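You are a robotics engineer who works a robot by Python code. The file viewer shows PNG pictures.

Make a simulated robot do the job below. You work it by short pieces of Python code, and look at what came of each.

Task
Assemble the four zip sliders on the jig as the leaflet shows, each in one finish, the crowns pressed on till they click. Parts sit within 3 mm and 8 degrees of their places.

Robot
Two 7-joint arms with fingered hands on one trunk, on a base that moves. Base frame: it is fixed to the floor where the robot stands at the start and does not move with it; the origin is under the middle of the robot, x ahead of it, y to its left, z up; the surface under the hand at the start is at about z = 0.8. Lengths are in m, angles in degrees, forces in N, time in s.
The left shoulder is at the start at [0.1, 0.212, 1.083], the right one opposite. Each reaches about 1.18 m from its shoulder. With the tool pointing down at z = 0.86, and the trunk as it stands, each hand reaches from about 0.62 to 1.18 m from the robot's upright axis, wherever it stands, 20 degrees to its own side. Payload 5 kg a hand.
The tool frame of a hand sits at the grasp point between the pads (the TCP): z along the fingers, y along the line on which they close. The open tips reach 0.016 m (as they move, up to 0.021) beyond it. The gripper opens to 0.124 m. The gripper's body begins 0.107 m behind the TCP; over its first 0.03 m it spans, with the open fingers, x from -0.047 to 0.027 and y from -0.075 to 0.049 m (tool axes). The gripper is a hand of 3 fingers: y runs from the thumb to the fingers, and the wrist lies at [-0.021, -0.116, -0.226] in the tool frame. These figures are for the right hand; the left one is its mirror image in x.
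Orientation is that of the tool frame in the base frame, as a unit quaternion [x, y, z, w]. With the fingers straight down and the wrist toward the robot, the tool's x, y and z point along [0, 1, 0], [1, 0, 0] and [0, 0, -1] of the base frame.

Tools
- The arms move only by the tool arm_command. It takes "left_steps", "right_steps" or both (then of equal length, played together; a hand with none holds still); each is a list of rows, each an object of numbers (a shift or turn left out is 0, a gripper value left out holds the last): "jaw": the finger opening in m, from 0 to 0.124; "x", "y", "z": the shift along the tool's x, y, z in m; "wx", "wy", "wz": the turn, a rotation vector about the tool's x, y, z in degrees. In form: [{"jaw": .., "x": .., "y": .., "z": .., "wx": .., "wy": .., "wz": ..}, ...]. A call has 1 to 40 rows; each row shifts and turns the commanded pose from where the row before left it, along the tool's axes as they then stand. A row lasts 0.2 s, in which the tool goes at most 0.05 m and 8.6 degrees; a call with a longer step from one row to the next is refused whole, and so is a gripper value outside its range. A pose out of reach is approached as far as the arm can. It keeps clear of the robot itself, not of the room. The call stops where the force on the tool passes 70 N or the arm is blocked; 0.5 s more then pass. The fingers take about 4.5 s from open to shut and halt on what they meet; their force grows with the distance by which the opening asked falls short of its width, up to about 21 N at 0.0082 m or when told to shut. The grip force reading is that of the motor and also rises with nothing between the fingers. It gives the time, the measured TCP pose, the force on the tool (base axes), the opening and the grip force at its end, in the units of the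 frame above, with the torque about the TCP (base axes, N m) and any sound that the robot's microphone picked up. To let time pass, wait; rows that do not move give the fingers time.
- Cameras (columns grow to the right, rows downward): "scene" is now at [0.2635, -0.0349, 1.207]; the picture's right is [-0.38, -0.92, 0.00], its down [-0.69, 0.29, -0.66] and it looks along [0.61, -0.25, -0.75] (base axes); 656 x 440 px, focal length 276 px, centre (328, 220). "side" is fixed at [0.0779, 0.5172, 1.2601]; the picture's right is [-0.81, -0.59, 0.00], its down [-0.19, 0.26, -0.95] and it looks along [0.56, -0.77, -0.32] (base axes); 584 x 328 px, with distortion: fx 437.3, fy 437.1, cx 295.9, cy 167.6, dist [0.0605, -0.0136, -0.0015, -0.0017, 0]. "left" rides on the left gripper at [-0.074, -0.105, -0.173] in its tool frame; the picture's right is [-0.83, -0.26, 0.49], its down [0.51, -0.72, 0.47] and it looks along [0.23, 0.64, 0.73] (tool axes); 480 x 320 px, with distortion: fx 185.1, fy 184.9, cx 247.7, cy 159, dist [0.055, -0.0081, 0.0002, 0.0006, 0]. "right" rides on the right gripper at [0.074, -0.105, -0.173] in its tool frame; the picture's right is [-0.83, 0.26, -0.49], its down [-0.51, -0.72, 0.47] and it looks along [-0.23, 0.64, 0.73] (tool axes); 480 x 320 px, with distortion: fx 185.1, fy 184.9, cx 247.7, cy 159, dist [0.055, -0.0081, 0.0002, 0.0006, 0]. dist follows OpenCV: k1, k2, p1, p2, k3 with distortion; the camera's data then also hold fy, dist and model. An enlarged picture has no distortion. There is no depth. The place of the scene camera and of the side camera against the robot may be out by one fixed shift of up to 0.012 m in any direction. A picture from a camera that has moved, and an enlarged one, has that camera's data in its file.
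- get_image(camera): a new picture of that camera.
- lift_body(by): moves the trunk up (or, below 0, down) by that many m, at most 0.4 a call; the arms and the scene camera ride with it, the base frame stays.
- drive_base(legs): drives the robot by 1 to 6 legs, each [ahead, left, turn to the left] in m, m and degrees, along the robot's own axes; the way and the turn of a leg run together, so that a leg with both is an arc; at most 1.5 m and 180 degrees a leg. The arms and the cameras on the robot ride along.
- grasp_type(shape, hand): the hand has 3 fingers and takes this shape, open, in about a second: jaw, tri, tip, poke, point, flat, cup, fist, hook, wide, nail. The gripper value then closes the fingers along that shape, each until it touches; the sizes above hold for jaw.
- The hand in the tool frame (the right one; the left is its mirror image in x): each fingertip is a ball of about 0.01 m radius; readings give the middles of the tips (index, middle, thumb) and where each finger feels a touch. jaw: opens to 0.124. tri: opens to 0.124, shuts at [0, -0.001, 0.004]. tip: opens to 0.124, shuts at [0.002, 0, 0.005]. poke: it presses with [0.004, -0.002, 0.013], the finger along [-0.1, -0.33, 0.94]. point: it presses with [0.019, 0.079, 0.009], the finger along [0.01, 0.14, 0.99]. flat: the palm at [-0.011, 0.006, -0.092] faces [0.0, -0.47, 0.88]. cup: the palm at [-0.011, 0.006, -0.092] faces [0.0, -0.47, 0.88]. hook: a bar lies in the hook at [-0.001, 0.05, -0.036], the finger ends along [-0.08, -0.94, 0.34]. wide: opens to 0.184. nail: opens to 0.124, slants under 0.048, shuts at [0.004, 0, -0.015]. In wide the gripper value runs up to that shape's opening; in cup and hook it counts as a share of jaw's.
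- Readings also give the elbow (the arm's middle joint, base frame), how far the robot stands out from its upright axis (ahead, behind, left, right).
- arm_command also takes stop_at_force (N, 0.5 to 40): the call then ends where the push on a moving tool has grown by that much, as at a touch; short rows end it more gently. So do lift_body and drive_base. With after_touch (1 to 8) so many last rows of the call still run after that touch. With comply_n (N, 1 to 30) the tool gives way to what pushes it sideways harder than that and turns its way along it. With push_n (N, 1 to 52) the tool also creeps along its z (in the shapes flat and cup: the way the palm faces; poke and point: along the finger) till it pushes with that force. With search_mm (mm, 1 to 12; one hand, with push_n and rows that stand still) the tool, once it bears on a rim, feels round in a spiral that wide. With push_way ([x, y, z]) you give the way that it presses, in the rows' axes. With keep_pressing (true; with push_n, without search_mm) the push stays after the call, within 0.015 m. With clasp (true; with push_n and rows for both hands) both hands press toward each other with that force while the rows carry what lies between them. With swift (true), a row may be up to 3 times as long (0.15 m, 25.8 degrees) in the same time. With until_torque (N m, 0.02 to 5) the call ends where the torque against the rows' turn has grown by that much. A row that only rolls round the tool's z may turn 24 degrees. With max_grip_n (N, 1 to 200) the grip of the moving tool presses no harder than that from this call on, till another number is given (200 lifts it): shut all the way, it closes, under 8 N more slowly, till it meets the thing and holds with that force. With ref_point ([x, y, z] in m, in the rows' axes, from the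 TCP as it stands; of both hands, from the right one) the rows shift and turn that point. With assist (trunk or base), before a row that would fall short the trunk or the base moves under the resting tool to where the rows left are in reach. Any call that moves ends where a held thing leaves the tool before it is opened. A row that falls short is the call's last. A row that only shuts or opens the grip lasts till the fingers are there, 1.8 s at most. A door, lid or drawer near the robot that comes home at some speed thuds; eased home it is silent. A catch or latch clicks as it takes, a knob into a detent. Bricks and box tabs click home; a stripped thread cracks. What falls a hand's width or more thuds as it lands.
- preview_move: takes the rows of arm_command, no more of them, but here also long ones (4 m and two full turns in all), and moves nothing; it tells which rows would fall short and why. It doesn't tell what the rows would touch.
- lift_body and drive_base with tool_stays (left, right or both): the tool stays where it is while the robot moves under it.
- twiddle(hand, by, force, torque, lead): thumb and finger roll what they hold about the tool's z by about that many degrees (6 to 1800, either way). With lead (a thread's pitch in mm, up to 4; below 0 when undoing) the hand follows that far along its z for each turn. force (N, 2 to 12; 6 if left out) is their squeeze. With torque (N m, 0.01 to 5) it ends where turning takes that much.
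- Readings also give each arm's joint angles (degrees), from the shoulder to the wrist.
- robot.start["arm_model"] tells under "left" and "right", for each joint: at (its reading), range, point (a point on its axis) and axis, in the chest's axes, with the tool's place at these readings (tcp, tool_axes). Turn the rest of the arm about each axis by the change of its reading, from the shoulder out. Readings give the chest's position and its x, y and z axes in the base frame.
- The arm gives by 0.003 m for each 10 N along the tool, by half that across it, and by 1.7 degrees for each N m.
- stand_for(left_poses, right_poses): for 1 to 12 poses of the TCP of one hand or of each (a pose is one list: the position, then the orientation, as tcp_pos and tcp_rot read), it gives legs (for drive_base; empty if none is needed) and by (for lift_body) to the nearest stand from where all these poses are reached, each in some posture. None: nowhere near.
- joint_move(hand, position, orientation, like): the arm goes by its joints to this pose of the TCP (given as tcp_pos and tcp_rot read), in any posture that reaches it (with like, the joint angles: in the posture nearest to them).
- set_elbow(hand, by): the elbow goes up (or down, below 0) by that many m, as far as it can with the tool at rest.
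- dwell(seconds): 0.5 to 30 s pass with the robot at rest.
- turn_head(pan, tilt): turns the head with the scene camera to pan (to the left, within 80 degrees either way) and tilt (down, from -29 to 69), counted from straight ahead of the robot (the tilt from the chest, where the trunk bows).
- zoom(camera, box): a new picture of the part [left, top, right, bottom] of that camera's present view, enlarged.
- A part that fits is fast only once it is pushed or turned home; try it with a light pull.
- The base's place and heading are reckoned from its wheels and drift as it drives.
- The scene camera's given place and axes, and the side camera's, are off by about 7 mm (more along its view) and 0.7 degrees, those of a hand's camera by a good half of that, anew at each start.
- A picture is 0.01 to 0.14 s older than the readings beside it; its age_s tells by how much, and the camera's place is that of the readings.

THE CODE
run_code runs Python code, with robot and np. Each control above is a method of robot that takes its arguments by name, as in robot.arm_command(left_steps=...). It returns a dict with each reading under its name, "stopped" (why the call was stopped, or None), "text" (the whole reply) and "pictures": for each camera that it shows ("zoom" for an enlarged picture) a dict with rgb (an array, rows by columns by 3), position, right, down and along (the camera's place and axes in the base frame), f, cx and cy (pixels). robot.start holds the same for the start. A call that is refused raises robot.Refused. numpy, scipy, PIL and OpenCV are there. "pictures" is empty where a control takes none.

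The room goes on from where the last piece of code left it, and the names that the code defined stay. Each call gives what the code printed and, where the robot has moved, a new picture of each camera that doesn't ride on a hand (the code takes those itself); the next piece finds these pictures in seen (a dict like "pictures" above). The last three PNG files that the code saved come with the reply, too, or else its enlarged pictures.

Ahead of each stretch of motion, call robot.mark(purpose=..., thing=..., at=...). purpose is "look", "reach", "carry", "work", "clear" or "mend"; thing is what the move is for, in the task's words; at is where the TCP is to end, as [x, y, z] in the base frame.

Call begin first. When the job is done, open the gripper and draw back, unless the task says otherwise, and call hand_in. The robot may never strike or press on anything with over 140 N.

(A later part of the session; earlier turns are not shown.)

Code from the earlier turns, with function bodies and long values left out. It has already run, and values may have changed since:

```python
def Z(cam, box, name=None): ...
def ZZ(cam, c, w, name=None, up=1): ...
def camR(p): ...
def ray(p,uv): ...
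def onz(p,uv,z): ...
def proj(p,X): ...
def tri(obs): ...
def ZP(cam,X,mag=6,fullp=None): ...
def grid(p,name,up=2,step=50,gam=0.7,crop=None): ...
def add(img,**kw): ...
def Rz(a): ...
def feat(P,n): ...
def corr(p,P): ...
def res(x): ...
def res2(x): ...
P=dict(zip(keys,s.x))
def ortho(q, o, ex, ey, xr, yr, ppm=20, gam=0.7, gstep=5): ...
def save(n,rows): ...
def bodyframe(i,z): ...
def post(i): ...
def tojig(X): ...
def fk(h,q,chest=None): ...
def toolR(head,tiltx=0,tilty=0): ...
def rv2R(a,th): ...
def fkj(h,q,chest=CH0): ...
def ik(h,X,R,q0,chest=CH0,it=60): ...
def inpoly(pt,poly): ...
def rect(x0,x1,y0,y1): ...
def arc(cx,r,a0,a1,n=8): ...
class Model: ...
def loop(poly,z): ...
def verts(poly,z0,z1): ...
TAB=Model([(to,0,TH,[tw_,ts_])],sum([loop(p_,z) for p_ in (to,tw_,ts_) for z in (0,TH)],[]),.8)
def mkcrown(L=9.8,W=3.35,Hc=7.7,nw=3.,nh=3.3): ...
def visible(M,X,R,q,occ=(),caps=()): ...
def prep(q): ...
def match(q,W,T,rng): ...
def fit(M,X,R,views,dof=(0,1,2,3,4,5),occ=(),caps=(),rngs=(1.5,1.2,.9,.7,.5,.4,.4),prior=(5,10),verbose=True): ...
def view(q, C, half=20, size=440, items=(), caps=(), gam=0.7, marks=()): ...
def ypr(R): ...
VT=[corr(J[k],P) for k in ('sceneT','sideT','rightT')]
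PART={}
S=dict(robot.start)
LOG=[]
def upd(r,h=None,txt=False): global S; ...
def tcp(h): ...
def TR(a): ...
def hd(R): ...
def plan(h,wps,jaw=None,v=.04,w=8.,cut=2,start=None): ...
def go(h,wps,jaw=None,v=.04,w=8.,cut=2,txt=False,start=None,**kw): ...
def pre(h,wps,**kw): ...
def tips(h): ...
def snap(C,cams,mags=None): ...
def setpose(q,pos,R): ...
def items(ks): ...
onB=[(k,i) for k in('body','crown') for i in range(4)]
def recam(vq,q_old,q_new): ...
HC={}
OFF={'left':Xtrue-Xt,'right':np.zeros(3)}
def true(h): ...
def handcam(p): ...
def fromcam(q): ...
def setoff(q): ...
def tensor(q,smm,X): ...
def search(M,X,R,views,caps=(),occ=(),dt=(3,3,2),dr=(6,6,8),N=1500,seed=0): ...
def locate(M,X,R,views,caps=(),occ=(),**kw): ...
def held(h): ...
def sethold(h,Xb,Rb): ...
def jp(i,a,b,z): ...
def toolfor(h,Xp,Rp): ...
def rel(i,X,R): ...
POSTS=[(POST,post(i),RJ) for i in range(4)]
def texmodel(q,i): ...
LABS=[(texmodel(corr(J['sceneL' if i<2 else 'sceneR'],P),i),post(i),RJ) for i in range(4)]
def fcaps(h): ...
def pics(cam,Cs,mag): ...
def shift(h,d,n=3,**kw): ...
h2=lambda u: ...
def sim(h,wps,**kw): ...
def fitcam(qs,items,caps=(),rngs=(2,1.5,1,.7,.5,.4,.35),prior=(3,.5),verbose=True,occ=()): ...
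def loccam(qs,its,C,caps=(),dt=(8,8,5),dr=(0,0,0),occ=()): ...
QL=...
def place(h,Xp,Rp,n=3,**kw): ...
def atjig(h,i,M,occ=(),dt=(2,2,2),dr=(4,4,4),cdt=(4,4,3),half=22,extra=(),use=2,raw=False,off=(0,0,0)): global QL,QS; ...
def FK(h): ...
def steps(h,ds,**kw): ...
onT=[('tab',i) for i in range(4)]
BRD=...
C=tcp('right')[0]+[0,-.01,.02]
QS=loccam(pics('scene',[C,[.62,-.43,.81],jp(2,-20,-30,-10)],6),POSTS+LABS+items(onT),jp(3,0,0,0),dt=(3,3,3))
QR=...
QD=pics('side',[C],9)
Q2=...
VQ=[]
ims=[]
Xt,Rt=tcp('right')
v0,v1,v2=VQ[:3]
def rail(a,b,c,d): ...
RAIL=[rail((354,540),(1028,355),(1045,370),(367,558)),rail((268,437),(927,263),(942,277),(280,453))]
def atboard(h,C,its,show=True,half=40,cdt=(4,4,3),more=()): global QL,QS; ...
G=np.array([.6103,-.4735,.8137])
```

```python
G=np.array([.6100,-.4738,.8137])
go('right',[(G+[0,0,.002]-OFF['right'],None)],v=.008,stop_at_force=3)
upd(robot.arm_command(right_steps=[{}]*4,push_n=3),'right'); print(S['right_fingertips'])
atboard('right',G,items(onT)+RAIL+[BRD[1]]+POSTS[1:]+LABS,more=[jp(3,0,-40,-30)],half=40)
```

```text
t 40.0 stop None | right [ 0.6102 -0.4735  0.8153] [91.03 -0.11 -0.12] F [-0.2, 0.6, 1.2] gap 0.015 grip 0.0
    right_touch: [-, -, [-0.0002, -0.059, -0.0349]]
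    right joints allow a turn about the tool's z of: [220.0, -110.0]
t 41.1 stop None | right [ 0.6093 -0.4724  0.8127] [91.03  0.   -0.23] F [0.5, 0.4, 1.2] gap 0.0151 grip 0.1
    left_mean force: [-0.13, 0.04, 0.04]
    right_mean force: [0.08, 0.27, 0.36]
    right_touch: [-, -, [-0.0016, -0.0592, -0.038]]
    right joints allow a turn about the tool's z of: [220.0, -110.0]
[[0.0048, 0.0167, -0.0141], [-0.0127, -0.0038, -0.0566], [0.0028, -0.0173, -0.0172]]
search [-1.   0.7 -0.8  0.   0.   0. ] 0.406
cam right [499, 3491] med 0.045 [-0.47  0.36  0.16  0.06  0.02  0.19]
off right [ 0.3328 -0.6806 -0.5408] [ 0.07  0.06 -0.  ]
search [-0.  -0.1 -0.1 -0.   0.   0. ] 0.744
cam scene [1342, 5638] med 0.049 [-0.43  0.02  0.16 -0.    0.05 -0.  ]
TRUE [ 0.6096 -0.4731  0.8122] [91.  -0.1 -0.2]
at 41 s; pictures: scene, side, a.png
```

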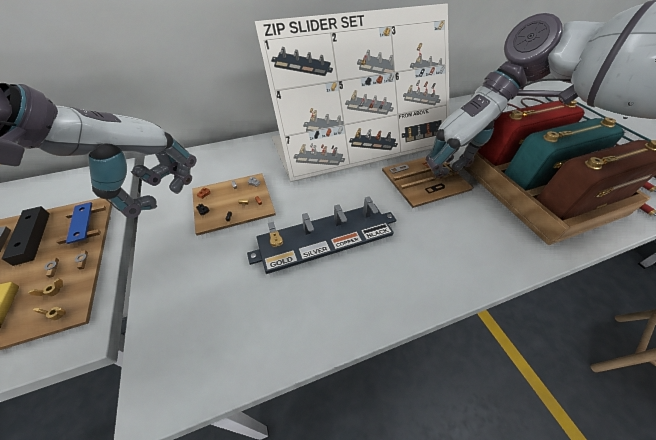

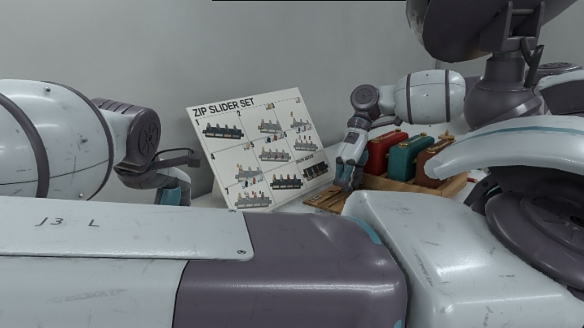

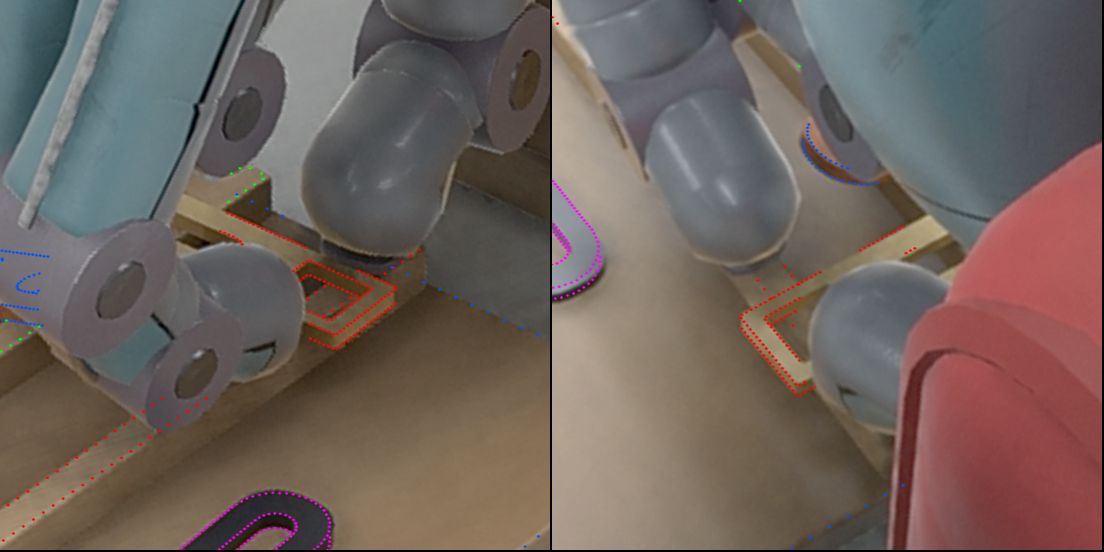

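```python
upd(robot.arm_command(right_steps=[{}]*4+[{'jaw':0.}]+[{}]*3,push_n=3,max_grip_n=5),'right'); print(S['right_fingertips'])
onT.remove(('tab',0))
atboard('right',G,items(onT)+RAIL+[BRD[1]]+POSTS[1:]+LABS,more=[jp(3,0,-40,-30)],show=False)
Xb,Rb=locate(TAB,*PART['tab',0],[QS[0],QL[0]],caps=fcaps('right'),dt=(3,5,2),dr=(8,5,12)); sethold('right',Xb,Rb); print(Xb)
save('a.png',[[view(q,G+[0,0,.005],35,600,[(TAB,Xb,Rb)]+items(onT),fcaps('right'),gam=.55) for q in (QS[0],QL[0])]])
```

```text
t 44.1 stop None | right [ 0.6109 -0.4738  0.8111] [91.03  0.   -0.11] F [0.2, -0.1, 2.9] gap 0.0005 grip 4.9
    left_mean force: [0.04, -0.07, 0.02]
    right_mean force: [0.07, 0.1, 2.16]
    right joints allow a turn about the tool's z of: [220.0, -110.0]
[[0.0068, 0.0099, -0.0149], [-0.0125, -0.0037, -0.069], [0.003, -0.007, -0.0174]]
search [ 1.6 -0.  -0.6  0.   0.   0. ] 0.403
cam right [461, 3491] med 0.047 [-0.46 -0.13  0.88  0.03  0.11 -0.04]
off right [-1.2623  0.0966 -0.5186] [ 0.15 -0.04 -0.01]
search [ 0.  -0.1 -0.1  0.   0.   0. ] 0.729
cam scene [1265, 5638] med 0.05 [-0.41  0.01  0.16 -0.    0.05 -0.  ]
TRUE [ 0.6096 -0.4737  0.8106] [91.  -0.1 -0.2]
search [-0.7 -2.9 -3.5  0.5  8.2 -1.9] 0.629
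fit n [53, 47] med 0.043 moved [ 0.0275 -0.1322  0.8746] [-0.7 -1.9  0.2]
in hand [-8.8857 -7.5392 -2.8455] part ypr [-0.5  6.  -0.1]
[ 0.6186 -0.4811  0.8134]
at 44 s; pictures: scene, side, a.png
```

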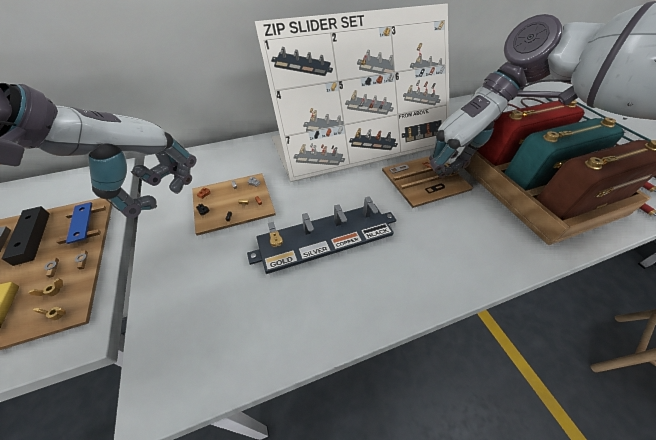

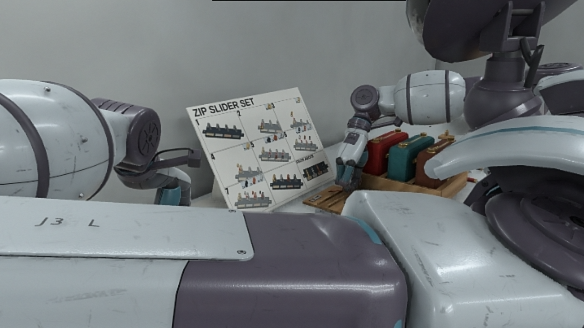

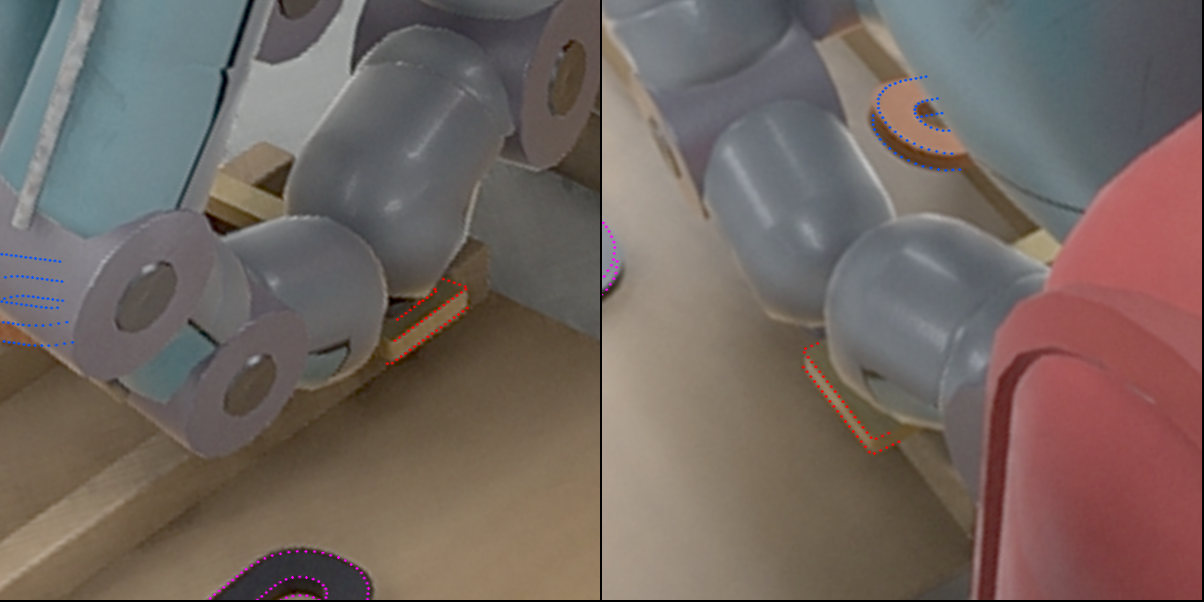

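```python
loccam.h=None
C=true('left')[0]+[0,0,.012]
A=loccam(pics('scene',[C],10)+pics('scene',[jp(1,-20,-30,-10),[.71,-.02,.81]],6),POSTS+LABS+items(onB),jp(0,0,0,0),dt=(2,2,2))[0]
B=pics('left',[C],3.5)[0]; Cc=pics('right',[C],10)[0]
VQ=[];ims=[]
for q in (A,B,Cc):
    ims.append(view(q,C,33,660,gam=.5)); VQ.append(view.vq)
q=recam(pics('scene',[G],14)[0],QS[0],QS[0]); q=setpose(q,QS[0]['position'],camR(QS[0]))
ims.append(view(q,G+[-.005,0,.008],20,660,gam=.45))
save('a.png',[ims[:2],ims[2:]]); print(S['left_fingertips'])
```

```text
search [-0.2  0.   0.2  0.   0.   0. ] 0.682
cam scene [17, 2864, 2495] med 0.05 [-0.31  0.45 -0.26  0.05  0.03  0.01]
[[-0.0049, 0.0233, -0.0137], [0.0122, -0.0042, -0.0572], [-0.0032, -0.0231, -0.0168]]
at 44 s; pictures: a.png
```

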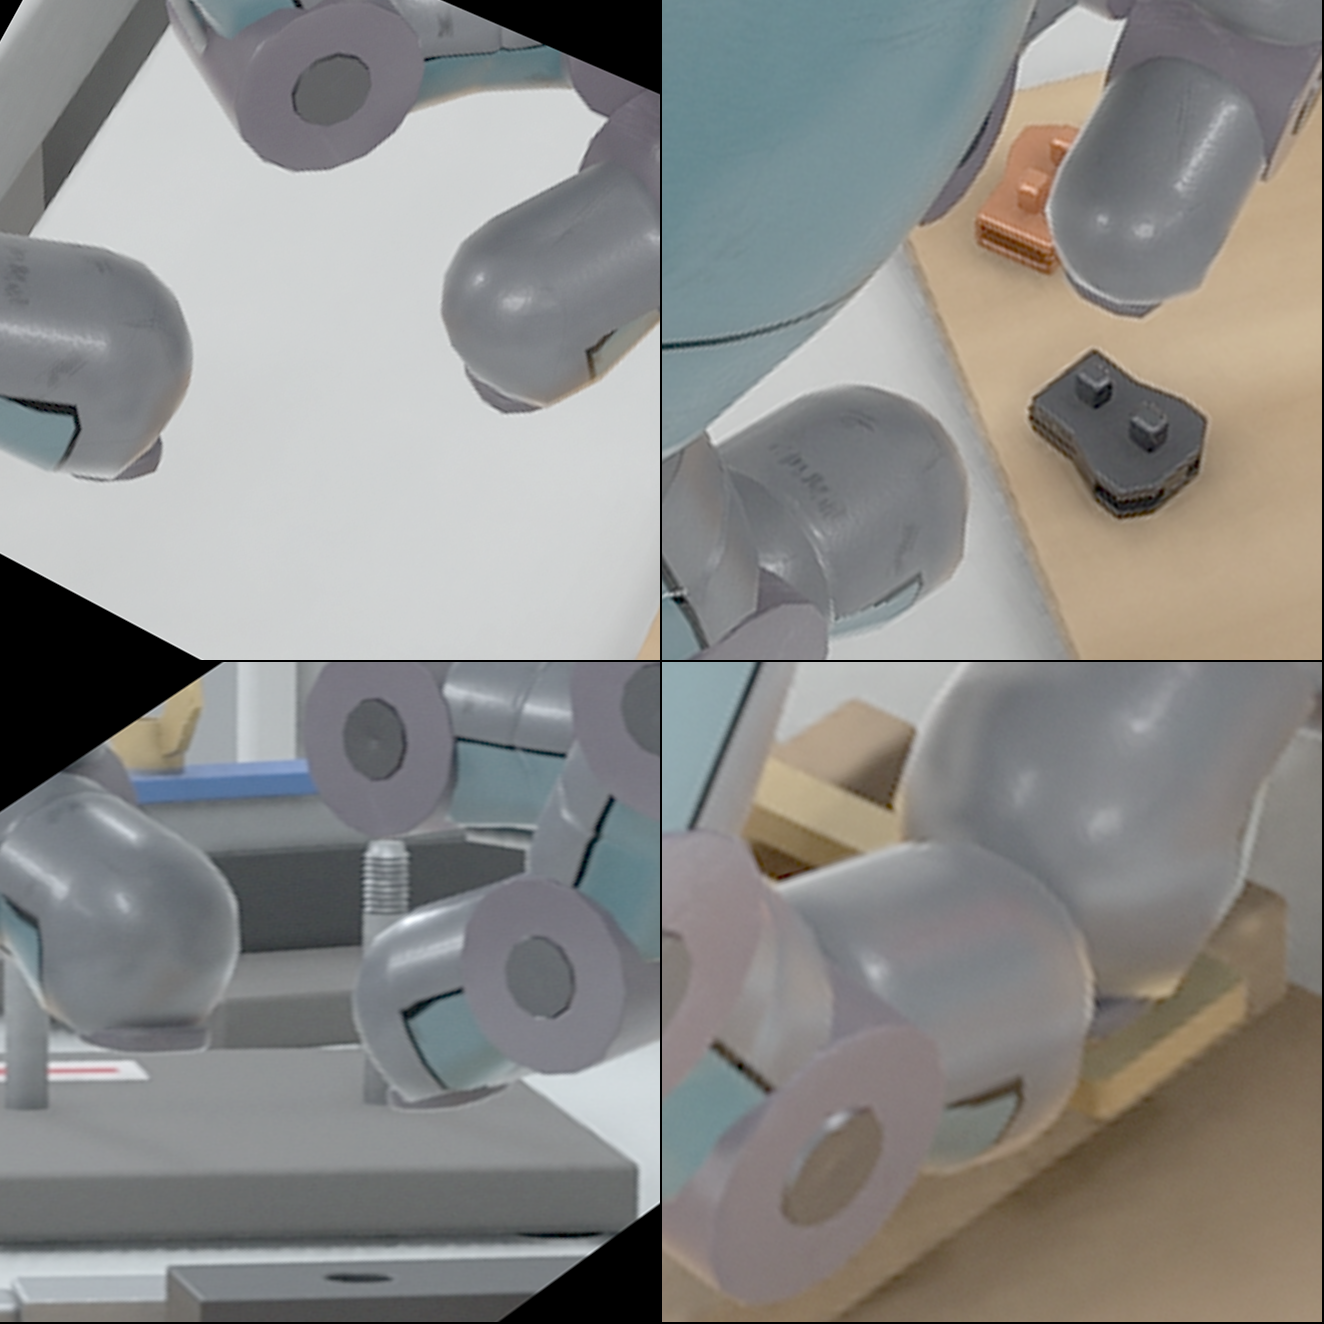

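```python
Xt,Rt=true('left')
def ontool(vq,uv,x):
    o,d=ray(vq,uv); o=(o-Xt)@Rt*1000; d=d@Rt; return o+d*(x-o[0])/d[0]
for n,uv in dict(thumb_mid=(145,1051-662),thumb_front=(205,1049-662),thumb_back=(85,1043-662),idx_front=(392,1105-662),idx_mid=(445,1106-662),idx_back=(500,1092-662)).items(): print(n,ontool(VQ[2],uv,-4).round(1))
robot.mark(purpose='mend',thing='gold pull tab',at=[.61,-.465,.811])
upd(robot.arm_command(right_steps=[{'y':.001},{'y':.002},{'y':.002},{'y':.002},{'y':.002}],push_n=3),'right'); print(S['right_fingertips'])
TB=items(onT)+RAIL+[BRD[1]]+POSTS[1:]+LABS
atboard('right',G,TB,more=[jp(3,0,-40,-30)],show=False)
Xb,Rb=search(TAB,PART['tab',0][0]+[0,.001,0],PART['tab',0][1],[QS[0],QL[0]],caps=fcaps('right'),dt=(3,7,0),dr=(0,0,25)); print(Xb,ypr(Rb))
save('a.png',[[view(q,G+[0,0,.005],35,600,[(TAB,Xb,Rb)]+items(onT),fcaps('right'),gam=.55) for q in (QS[0],QL[0])]])
```

```text
thumb_mid [ -4.  -22.6  -4.2]
thumb_front [ -4.  -13.8  -5.3]
thumb_back [ -4.  -31.4  -4.2]
idx_front [-4.  12.5 -2.3]
idx_mid [-4.  19.7 -2.9]
idx_back [-4.  27.  -5.1]
t 45.3 stop stopped in row 4 (right hand): the held thing left the tool; the commanded pose is now the measured one | right [ 0.6097 -0.471   0.8103] [91.03 -0.23 -0.  ] F [-0.3, 0.2, 0.7] gap 0.0003 grip 5.3
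    right joints allow a turn about the tool's z of: [220.0, -110.0]
    stopped in row 4 (right hand): the held thing left the tool; the commanded pose is now the measured one
[[0.0068, 0.0099, -0.0149], [-0.0125, -0.0037, -0.069], [0.003, -0.007, -0.0174]]
search [-1.3 -0.8  0.6  0.   0.   0. ] 0.422
cam right [400, 3488] med 0.047 [ 0.13 -0.73 -1.47 -0.18 -0.01 -0.1 ]
off right [-0.2001  0.0013  0.2009] [-0.03 -0.14 -0.02]
search [ 0.  -0.1 -0.1  0.   0.   0. ] 0.733
cam scene [1243, 5635] med 0.049 [-0.44  0.03  0.19 -0.    0.05 -0.  ]
TRUE [ 0.6095 -0.471   0.8105] [91.  -0.2 -0.1]
search [-0.5 -3.   0.   0.   0.  -0.8] 0.614
[ 0.6189 -0.4801  0.816 ] [ 0.3 -0.4  0.1]
at 45 s; pictures: scene, side, a.png
```

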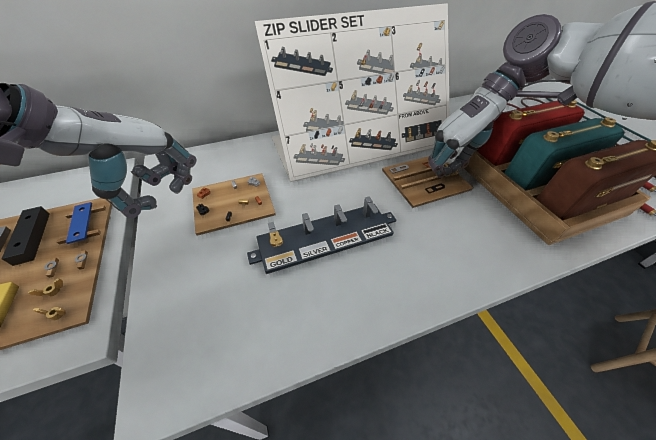

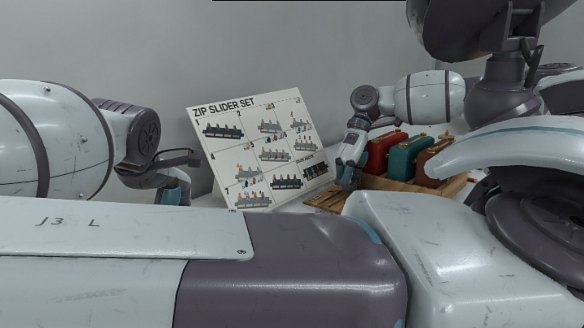

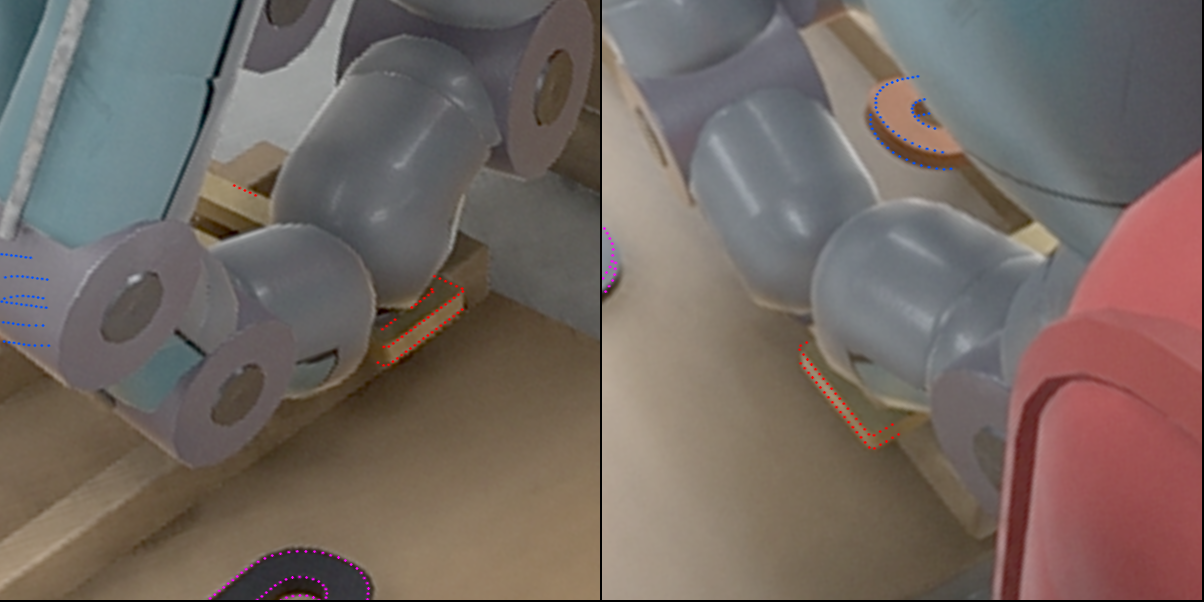

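```python
for s_ in LOG[-4:]: print(s_['t'],s_['right_ft_force'],s_['right_torque'],s_['right_tcp_pos'])
print(LOG[-2]['text'])
for s_ in LOG[4:8]: print(s_['t'],s_['left_ft_force'],s_['left_torque'])
ims=[]
qq=[setpose(pics('scene',[G],16)[0],QS[0]['position'],camR(QS[0])) for k in range(4)]
q=dict(qq[0]); q['rgb']=np.mean([k['rgb'] for k in qq],0).astype(np.uint8); ims.append(view(q,G+[-.005,-.002,.006],14,660,gam=.45))
qq=[pics('right',[G],8)[0] for k in range(4)]
q=dict(qq[0]); q['rgb']=np.mean([k['rgb'] for k in qq],0).astype(np.uint8); ims.append(view(q,G+[-.005,0,.006],18,660,gam=.45))
save('a.png',[ims])
```

```text
40.0 [-0.2, 0.6, 1.2] [-0.01, -0.02, -0.01] [0.6102, -0.4735, 0.8153]
41.1 [0.5, 0.4, 1.2] [-0.06, 0.0, -0.02] [0.6093, -0.4724, 0.8127]
44.1 [0.2, -0.1, 2.9] [-0.05, 0.0, -0.04] [0.6109, -0.4738, 0.8111]
45.3 [-0.3, 0.2, 0.7] [0.0, 0.02, 0.05] [0.6097, -0.471, 0.8103]
t: 44.1
left_tcp_pos: [0.6615, 0.081, 0.8891]
left_tcp_rot: [0.954, 0.299, -0.003, -0.003]
left_ft_force: [0.6, 0.0, 0.3]
left_mean force: [0.04, -0.07, 0.02]
left_torque: [-0.02, 0.02, -0.03]
left_finger_gap: 0.0253
left_grip_force: 0.1
left_shape: nail
left_fingertips: [[-0.0049, 0.0233, -0.0137], [0.0122, -0.0042, -0.0572], [-0.0032, -0.0231, -0.0168]]
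left_joint angles: [142.9, 53.2, -104.7, 121.0, 89.1, -48.1, 14.6]
left_elbow: [0.4049, 0.5746, 1.1567]
right_tcp_pos: [0.6109, -0.4738, 0.8111]
right_tcp_rot: [-0.009, 1.0, 0.0, 0.001]
right_ft_force: [0.2, -0.1, 2.9]
right_mean force: [0.07, 0.1, 2.16]
right_torque: [-0.05, 0.0, -0.04]
right_finger_gap: 0.0005
right_grip_force: 4.9
right_shape: nail
right_fingertips: [[0.0068, 0.0099, -0.0149], [-0.0125, -0.0037, -0.069], [0.003, -0.007, -0.0174]]
right_joint angles: [147.3, 81.2, -118.7, 98.7, 129.1, -73.8, -82.7]
right_elbow: [0.2042, -0.6802, 1.1006]
right joints allow a turn about the tool's z of: [220.0, -110.0]
trunk travel left (down, up): [-0.269, 0.294]
robot x, y, heading: [0.0018, -0.0041, 0.0]
stands out: [0.716, 0.298, 0.657, 0.761]
chest position: [0.0847, 0.001, 1.0908]
chest axes: [[0.8036, -0.0001, -0.5951], [0.0, 1.0, -0.0001], [0.5951, 0.0001, 0.8036]]
head pan, tilt: [-22.5, 48.6]
7.0 [-0.6, 1.1, 0.1] [-0.02, 0.01, 0.01]
8.0 [-0.3, 0.5, 0.8] [0.02, 0.0, 0.0]
10.1 [0.9, -0.1, 2.2] [-0.05, 0.02, -0.01]
11.3 [0.3, 0.2, -0.5] [-0.01, 0.01, 0.01]
at 45 s; pictures: a.png
```

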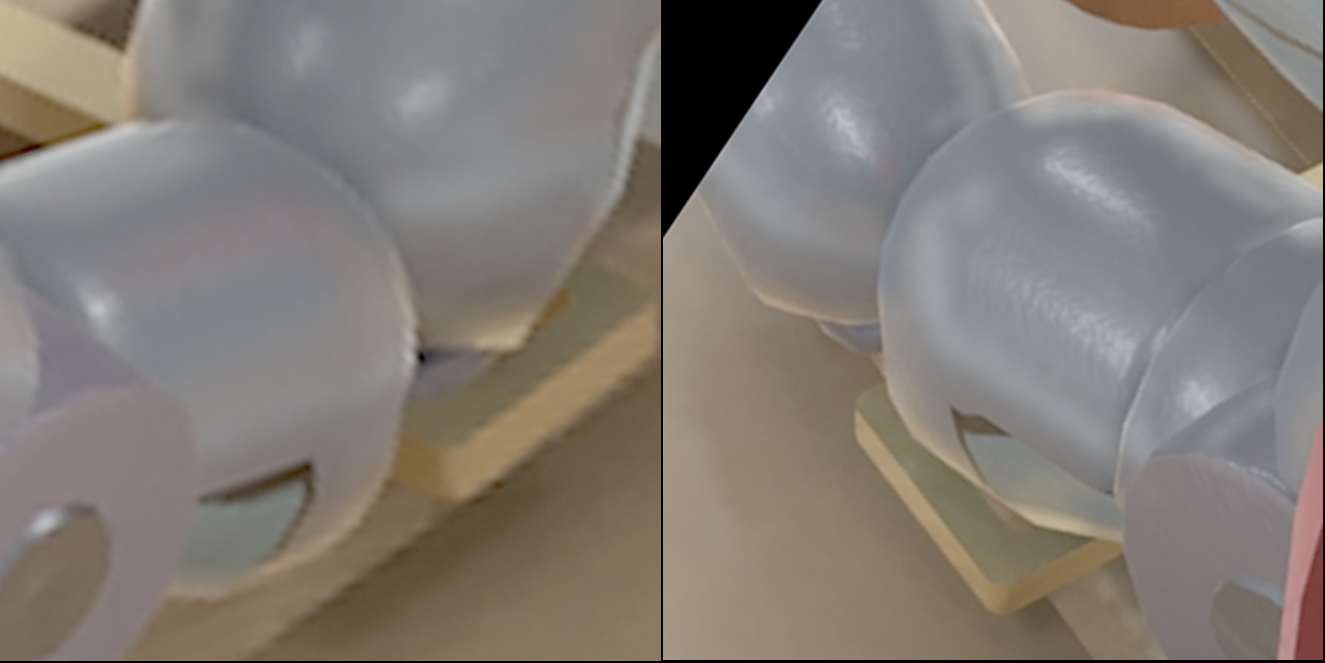

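```python
upd(robot.arm_command(right_steps=[{'y':.001},{'y':.002},{'y':.002},{'y':.0015},{},{}],push_n=2),'right'); print(S['right_fingertips'],S['right_torque'])
atboard('right',G,TB,more=[jp(3,0,-40,-30)],show=False)
Xb,Rb=search(TAB,PART['tab',0][0]+[0,.001,0],PART['tab',0][1],[QS[0],QL[0]],caps=fcaps('right'),dt=(3,7,0),dr=(0,0,25)); print(Xb,ypr(Rb))
save('a.png',[[view(q,G+[0,0,.005],35,600,[(TAB,Xb,Rb)]+items(onT),fcaps('right'),gam=.55) for q in (QS[0],QL[0])]])
```

```text
t 46.6 stop None | right [ 0.6104 -0.4647  0.8123] [91.15 -0.11 -0.12] F [-1.0, -0.3, 2.6] gap 0.0003 grip 3.7
    left_mean force: [0.31, -0.06, -0.03]
    right_mean force: [0.01, -0.55, 2.57]
    right joints allow a turn about the tool's z of: [220.0, -120.0]
[[0.0068, 0.0095, -0.0141], [-0.0134, -0.0042, -0.0651], [0.0031, -0.008, -0.0168]] [0.01, -0.01, 0.0]
search [0.3 1.2 0.6 0.  0.  0. ] 0.432
cam right [373, 3477] med 0.044 [-0.61 -0.13  0.64  0.03  0.06  0.13]
off right [-0.8644 -0.7272 -1.0463] [ 0.06 -0.09 -0.12]
search [ 0.  -0.1 -0.1  0.   0.   0. ] 0.729
cam scene [1194, 5638] med 0.049 [-0.76  0.01  0.25 -0.    0.09 -0.  ]
TRUE [ 0.6095 -0.4654  0.8113] [91.  -0.2 -0.2]
search [-0.4 -0.4  0.   0.   0.  -0.7] 0.576
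[ 0.6189 -0.4774  0.816 ] [ 0.4 -0.4  0.1]
at 47 s; pictures: scene, side, a.png
```

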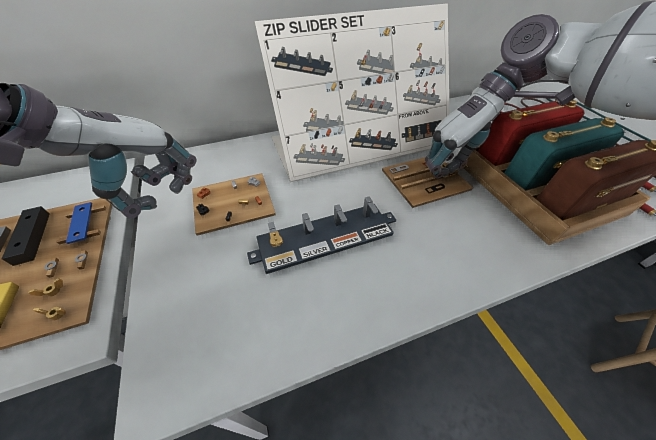

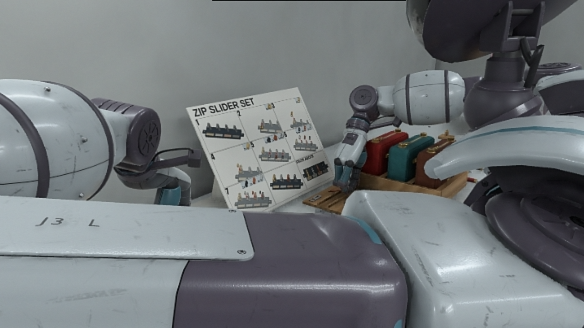

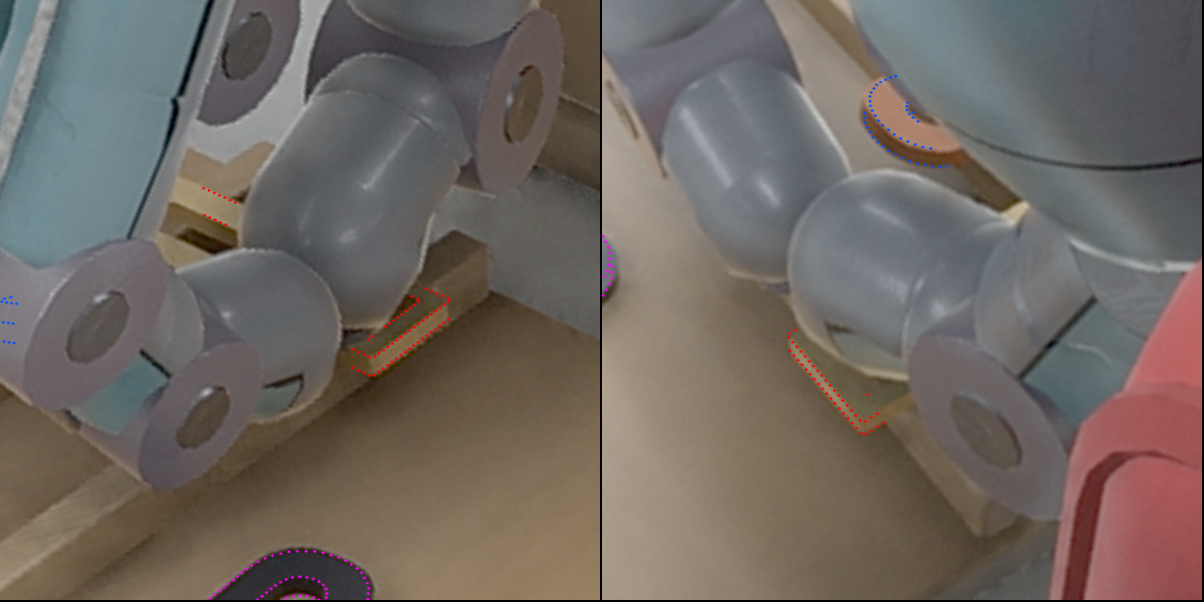

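```python
upd(robot.arm_command(right_steps=[{'y':.0015},{'y':.003},{'y':.003},{'y':.0025},{'y':.001},{},{}],push_n=2),'right'); print(S['right_fingertips'],S['right_torque'])
atboard('right',G,TB,more=[jp(3,0,-40,-30)],show=False)
Xb,Rb=search(TAB,PART['tab',0][0]+[0,.005,0],PART['tab',0][1],[QS[0],QL[0]],caps=fcaps('right'),dt=(3,7,0),dr=(0,0,25)); print(Xb,ypr(Rb))
save('a.png',[[view(q,G+[0,0,.005],35,600,[(TAB,Xb,Rb)]+items(onT),fcaps('right'),gam=.55) for q in (QS[0],QL[0])]])
```

```text
t 48.2 stop None | right [ 0.6101 -0.4533  0.8116] [91.15 -0.11 -0.  ] F [-0.3, -0.4, 2.1] gap 0.0003 grip 2.4
    left_mean force: [0.04, 0.14, 0.09]
    right_mean force: [0.0, -0.23, 1.78]
    right joints allow a turn about the tool's z of: [210.0, -120.0]
[[0.0064, 0.0109, -0.0149], [-0.0125, -0.0037, -0.0659], [0.0029, -0.007, -0.0173]] [-0.05, 0.01, 0.02]
search [-0.  -0.  -0.6  0.   0.   0. ] 0.444
cam right [324, 3410] med 0.047 [ 0.08 -0.38  0.96  0.02 -0.01  0.02]
off right [-0.8356  0.2545 -0.8866] [ 0.08 -0.07 -0.12]
search [ 0.1 -0.1 -0.1  0.   0.   0. ] 0.744
cam scene [1041, 5640] med 0.049 [-1.12  0.03  0.34 -0.    0.13 -0.01]
TRUE [ 0.6093 -0.453   0.8107] [91.  -0.2 -0.1]
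search [-0.6  6.2  0.  -0.   0.  -4.3] 0.46
[ 0.6185 -0.4669  0.8161] [-3.1 -0.4  0.2]
at 48 s; pictures: scene, side, a.png
```

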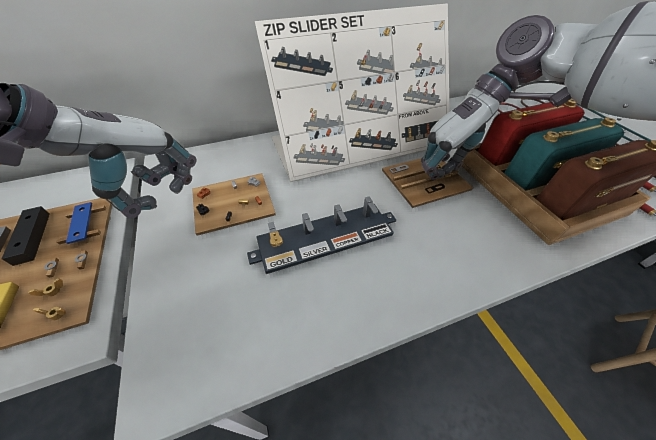

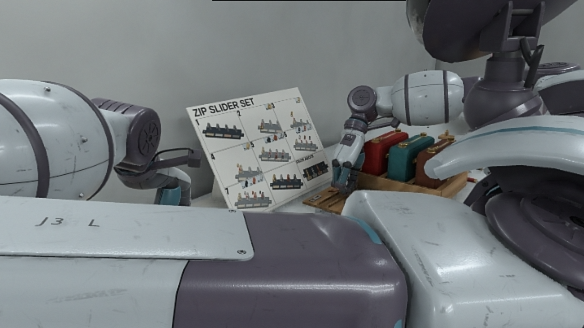

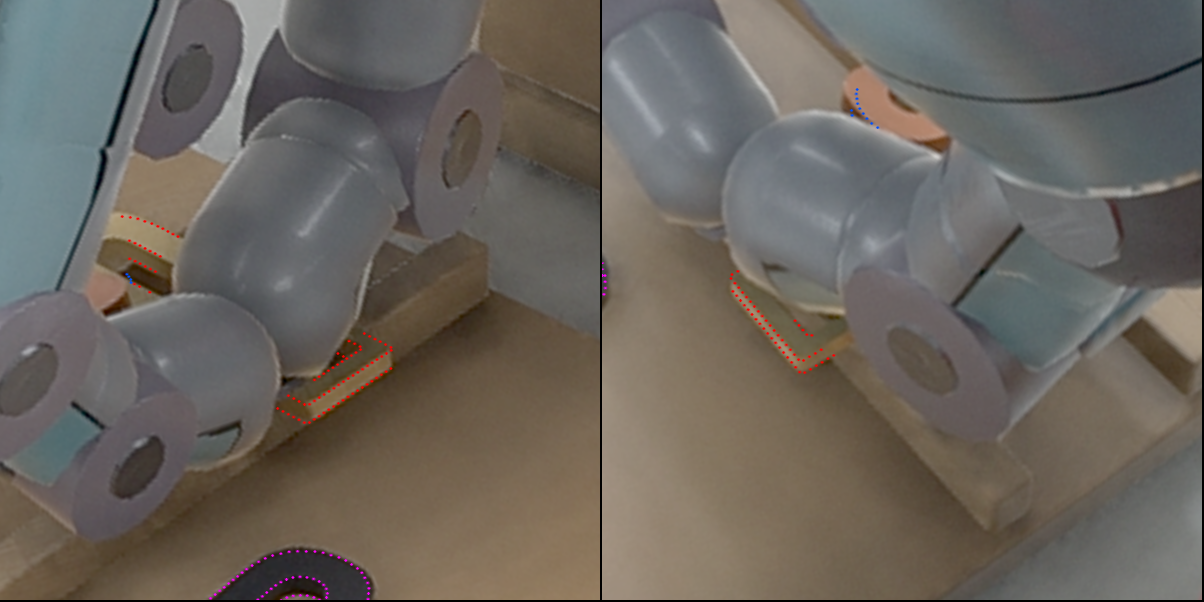

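```python
PART['tab',0]=(Xb,Rb)
G=np.array([.6098,-.4620,.8095])
robot.mark(purpose='mend',thing='gold pull tab',at=G.tolist())
rows=plan('right',[(tcp('right')[0]+[0,0,.009],None),(G+[0,0,.011]-OFF['right'],[88,-4.5,0])],v=.006,w=2)
for r in rows[2:]: r['jaw']=.021
upd(robot.arm_command(right_steps=rows+[{'jaw':.021}]),'right'); print(S['right_fingertips'])
atboard('right',G,TB,more=[jp(3,0,-40,-30)],show=False)
PART['tab',0]=locate(TAB,*PART['tab',0],[QS[0],QL[0]],caps=fcaps('right'),dt=(3,3,0),dr=(0,0,10)); print(PART['tab',0][0],ypr(PART['tab',0][1]))
save('a.png',[[view(q,G+[0,0,.005],35,600,[(TAB,*PART['tab',0])]+items(onT),fcaps('right'),gam=.55) for q in (QS[0],QL[0])]])
```

```text
t 50.0 stop None | right [ 0.6104 -0.4625  0.8205] [87.95 -4.59 -0.26] F [-0.8, 0.2, 0.2] gap 0.0202 grip 0.1
    right joints allow a turn about the tool's z of: [220.0, -120.0]
[[0.0048, 0.0217, -0.0147], [-0.0133, -0.004, -0.057], [0.003, -0.0225, -0.0162]]
search [-0.   1.  -0.9  0.   0.  -0. ] 0.385
cam right [573, 3502] med 0.045 [ 1.26 -0.05 -0.27 -0.01 -0.24 -0.01]
off right [-0.5724 -0.8873  0.3249] [-0.05  0.09  0.01]
search [ 0.2 -0.2 -0.4  0.   0.   0. ] 0.753
cam scene [1221, 5642] med 0.049 [-0.96  0.08  0.63  0.    0.11 -0.01]
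TRUE [ 0.6098 -0.4634  0.8208] [87.9 -4.5 -0.2]
search [-0.  -0.5  0.   0.   0.  -0.1] 0.546
fit n [158, 143] med 0.035 moved [-0.0477  0.0877 -0.3054] [-0.3  0.8  0.5]
[ 0.6185 -0.4672  0.8158] [-2.7  0.5 -0.1]
at 50 s; pictures: scene, side, a.png
```

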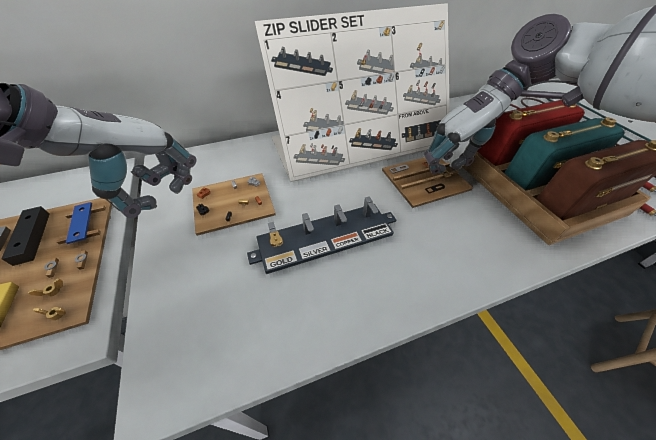

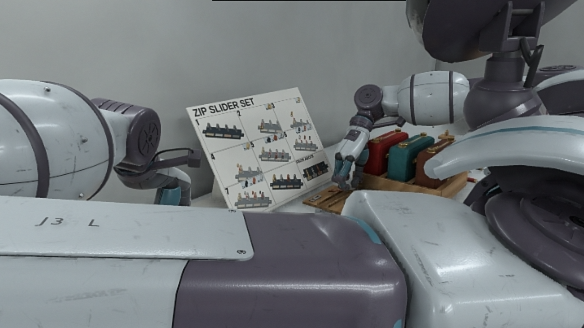

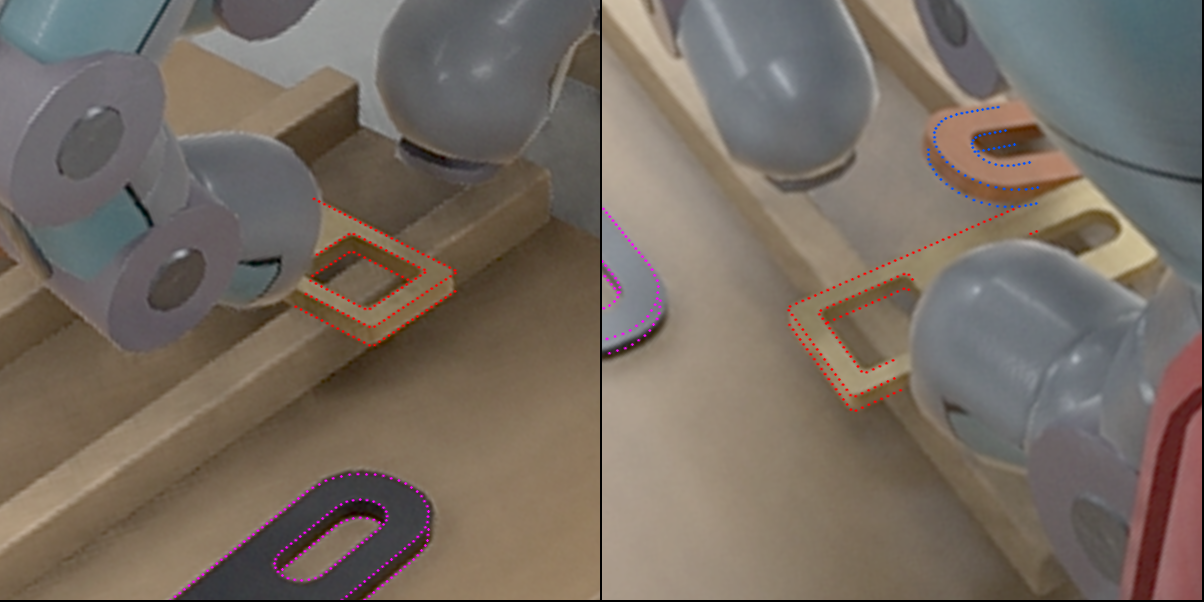

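```python
G=np.array([.6098,-.4628,.8095])
go('right',[(G+[0,0,.003]-OFF['right'],None)],v=.008,stop_at_force=3)
upd(robot.arm_command(right_steps=[{}]*8,push_n=3),'right'); print(S['right_fingertips'],S['right_torque'])
atboard('right',G,TB,more=[jp(3,0,-40,-30)],show=False)
save('a.png',[[view(q,G+[0,0,.005],35,600,[(TAB,*PART['tab',0])]+items(onT),fcaps('right'),gam=.55) for q in (QS[0],QL[0])]])
```

```text
t 51.0 stop None | right [ 0.6111 -0.4622  0.8126] [87.95 -4.59 -0.26] F [0.4, -0.3, 0.5] gap 0.0202 grip 0.1
    right_touch: [-, -, [0.0031, -0.0224, -0.0048]]
    right joints allow a turn about the tool's z of: [220.0, -120.0]
t 52.8 stop None | right [ 0.6115 -0.4616  0.8121] [87.95 -4.48 -0.26] F [-0.9, -0.5, 3.4] gap 0.0208 grip 0.0
    left_mean force: [0.04, -0.13, -0.17]
    right_mean force: [-0.21, -0.58, 2.75]
    right_touch: [-, -, [0.0027, -0.0221, -0.0069]]
    right joints allow a turn about the tool's z of: [220.0, -120.0]
[[0.0048, 0.0217, -0.0147], [-0.0133, -0.004, -0.057], [0.0034, -0.0211, -0.0164]] [-0.07, -0.01, -0.01]
search [ 0.6 -1.4  1.   0.   0.   0. ] 0.352
cam right [498, 3485] med 0.03 [-0.17  0.69 -1.06  0.02  0.05 -0.08]
off right [-1.1151 -0.6182 -0.2164] [-0.03  0.    0.05]
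search [-0.  -0.1 -0.1  0.   0.   0. ] 0.695
cam scene [1166, 5642] med 0.049 [-1.14  0.04  0.28 -0.    0.13 -0.01]
TRUE [ 0.6104 -0.4622  0.8119] [88.  -4.4 -0.3]
at 53 s; pictures: scene, side, a.png
```

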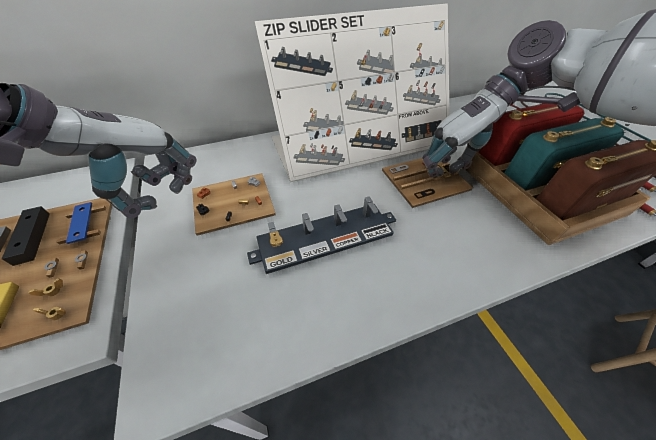

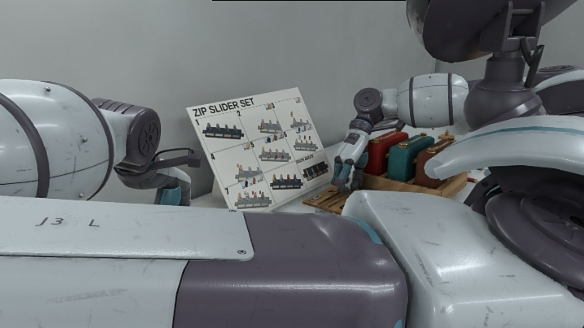

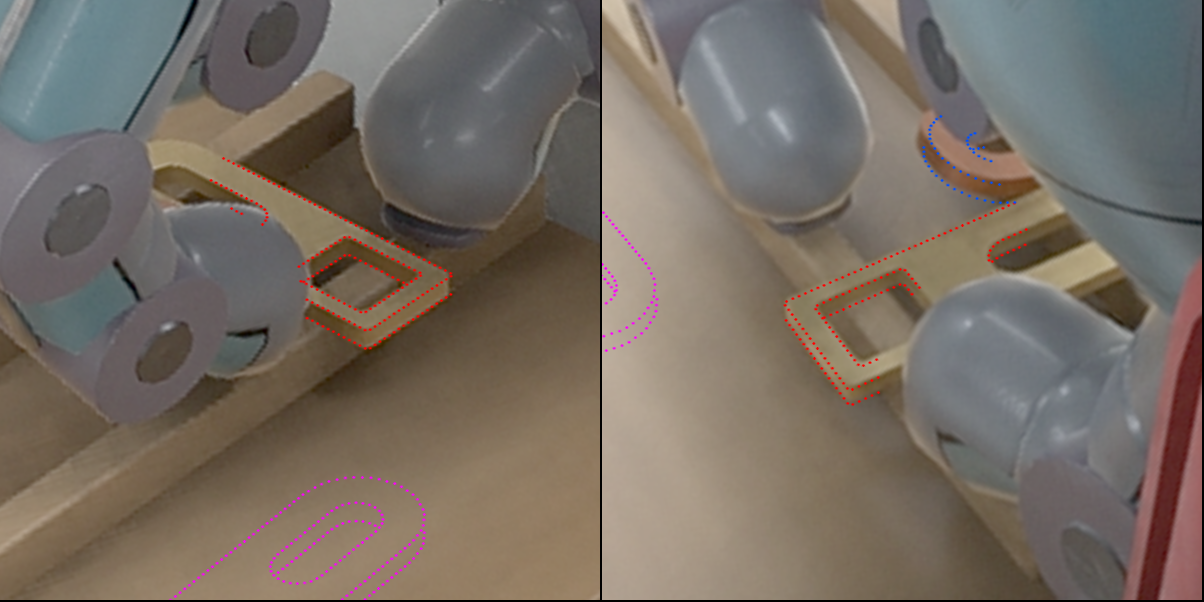

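```python
q=setpose(pics('scene',[[.61,-.42,.81]],6)[0],QS[0]['position'],camR(QS[0])); q2=pics('right',[[.6,-.42,.81]],2)[0]
save('a.png',[[view(k,np.array([.61,-.42,.81]),85,660,[(TAB,*PART['tab',0])]+items(onT)+RAIL+[BRD[1]],fcaps('right'),gam=.6) for k in (q,q2)]])
print(S['text'])
```

```text
t: 52.8
left_tcp_pos: [0.6614, 0.0809, 0.8891]
left_tcp_rot: [0.954, 0.299, -0.003, -0.003]
left_ft_force: [-0.2, 0.2, 0.0]
left_mean force: [0.04, -0.13, -0.17]
left_torque: [0.01, -0.04, -0.01]
left_finger_gap: 0.0253
left_grip_force: 0.0
left_shape: nail
left_fingertips: [[-0.0049, 0.0233, -0.0137], [0.0122, -0.0042, -0.0572], [-0.0032, -0.0231, -0.0168]]
left_joint angles: [142.9, 53.2, -104.7, 121.1, 89.1, -48.1, 14.6]
left_elbow: [0.4049, 0.5746, 1.1567]
right_tcp_pos: [0.6115, -0.4616, 0.8121]
right_tcp_rot: [0.018, 0.999, 0.039, 0.003]
right_ft_force: [-0.9, -0.5, 3.4]
right_mean force: [-0.21, -0.58, 2.75]
right_torque: [-0.07, -0.01, -0.01]
right_finger_gap: 0.0208
right_grip_force: 0.0
right_shape: nail
right_fingertips: [[0.0048, 0.0217, -0.0147], [-0.0133, -0.004, -0.057], [0.0034, -0.0211, -0.0164]]
right_touch: [-, -, [0.0027, -0.0221, -0.0069]]
right_joint angles: [144.9, 82.3, -116.6, 99.0, 132.6, -71.3, -82.4]
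right_elbow: [0.1961, -0.6805, 1.0939]
right joints allow a turn about the tool's z of: [220.0, -120.0]
trunk travel left (down, up): [-0.267, 0.296]
robot x, y, heading: [0.0018, -0.0041, 0.0]
stands out: [0.716, 0.298, 0.657, 0.765]
chest position: [0.0847, 0.001, 1.0908]
chest axes: [[0.8037, -0.0001, -0.5951], [0.0, 1.0, -0.0001], [0.5951, 0.0001, 0.8037]]
head pan, tilt: [-22.5, 48.6]
at 53 s; pictures: a.png
```

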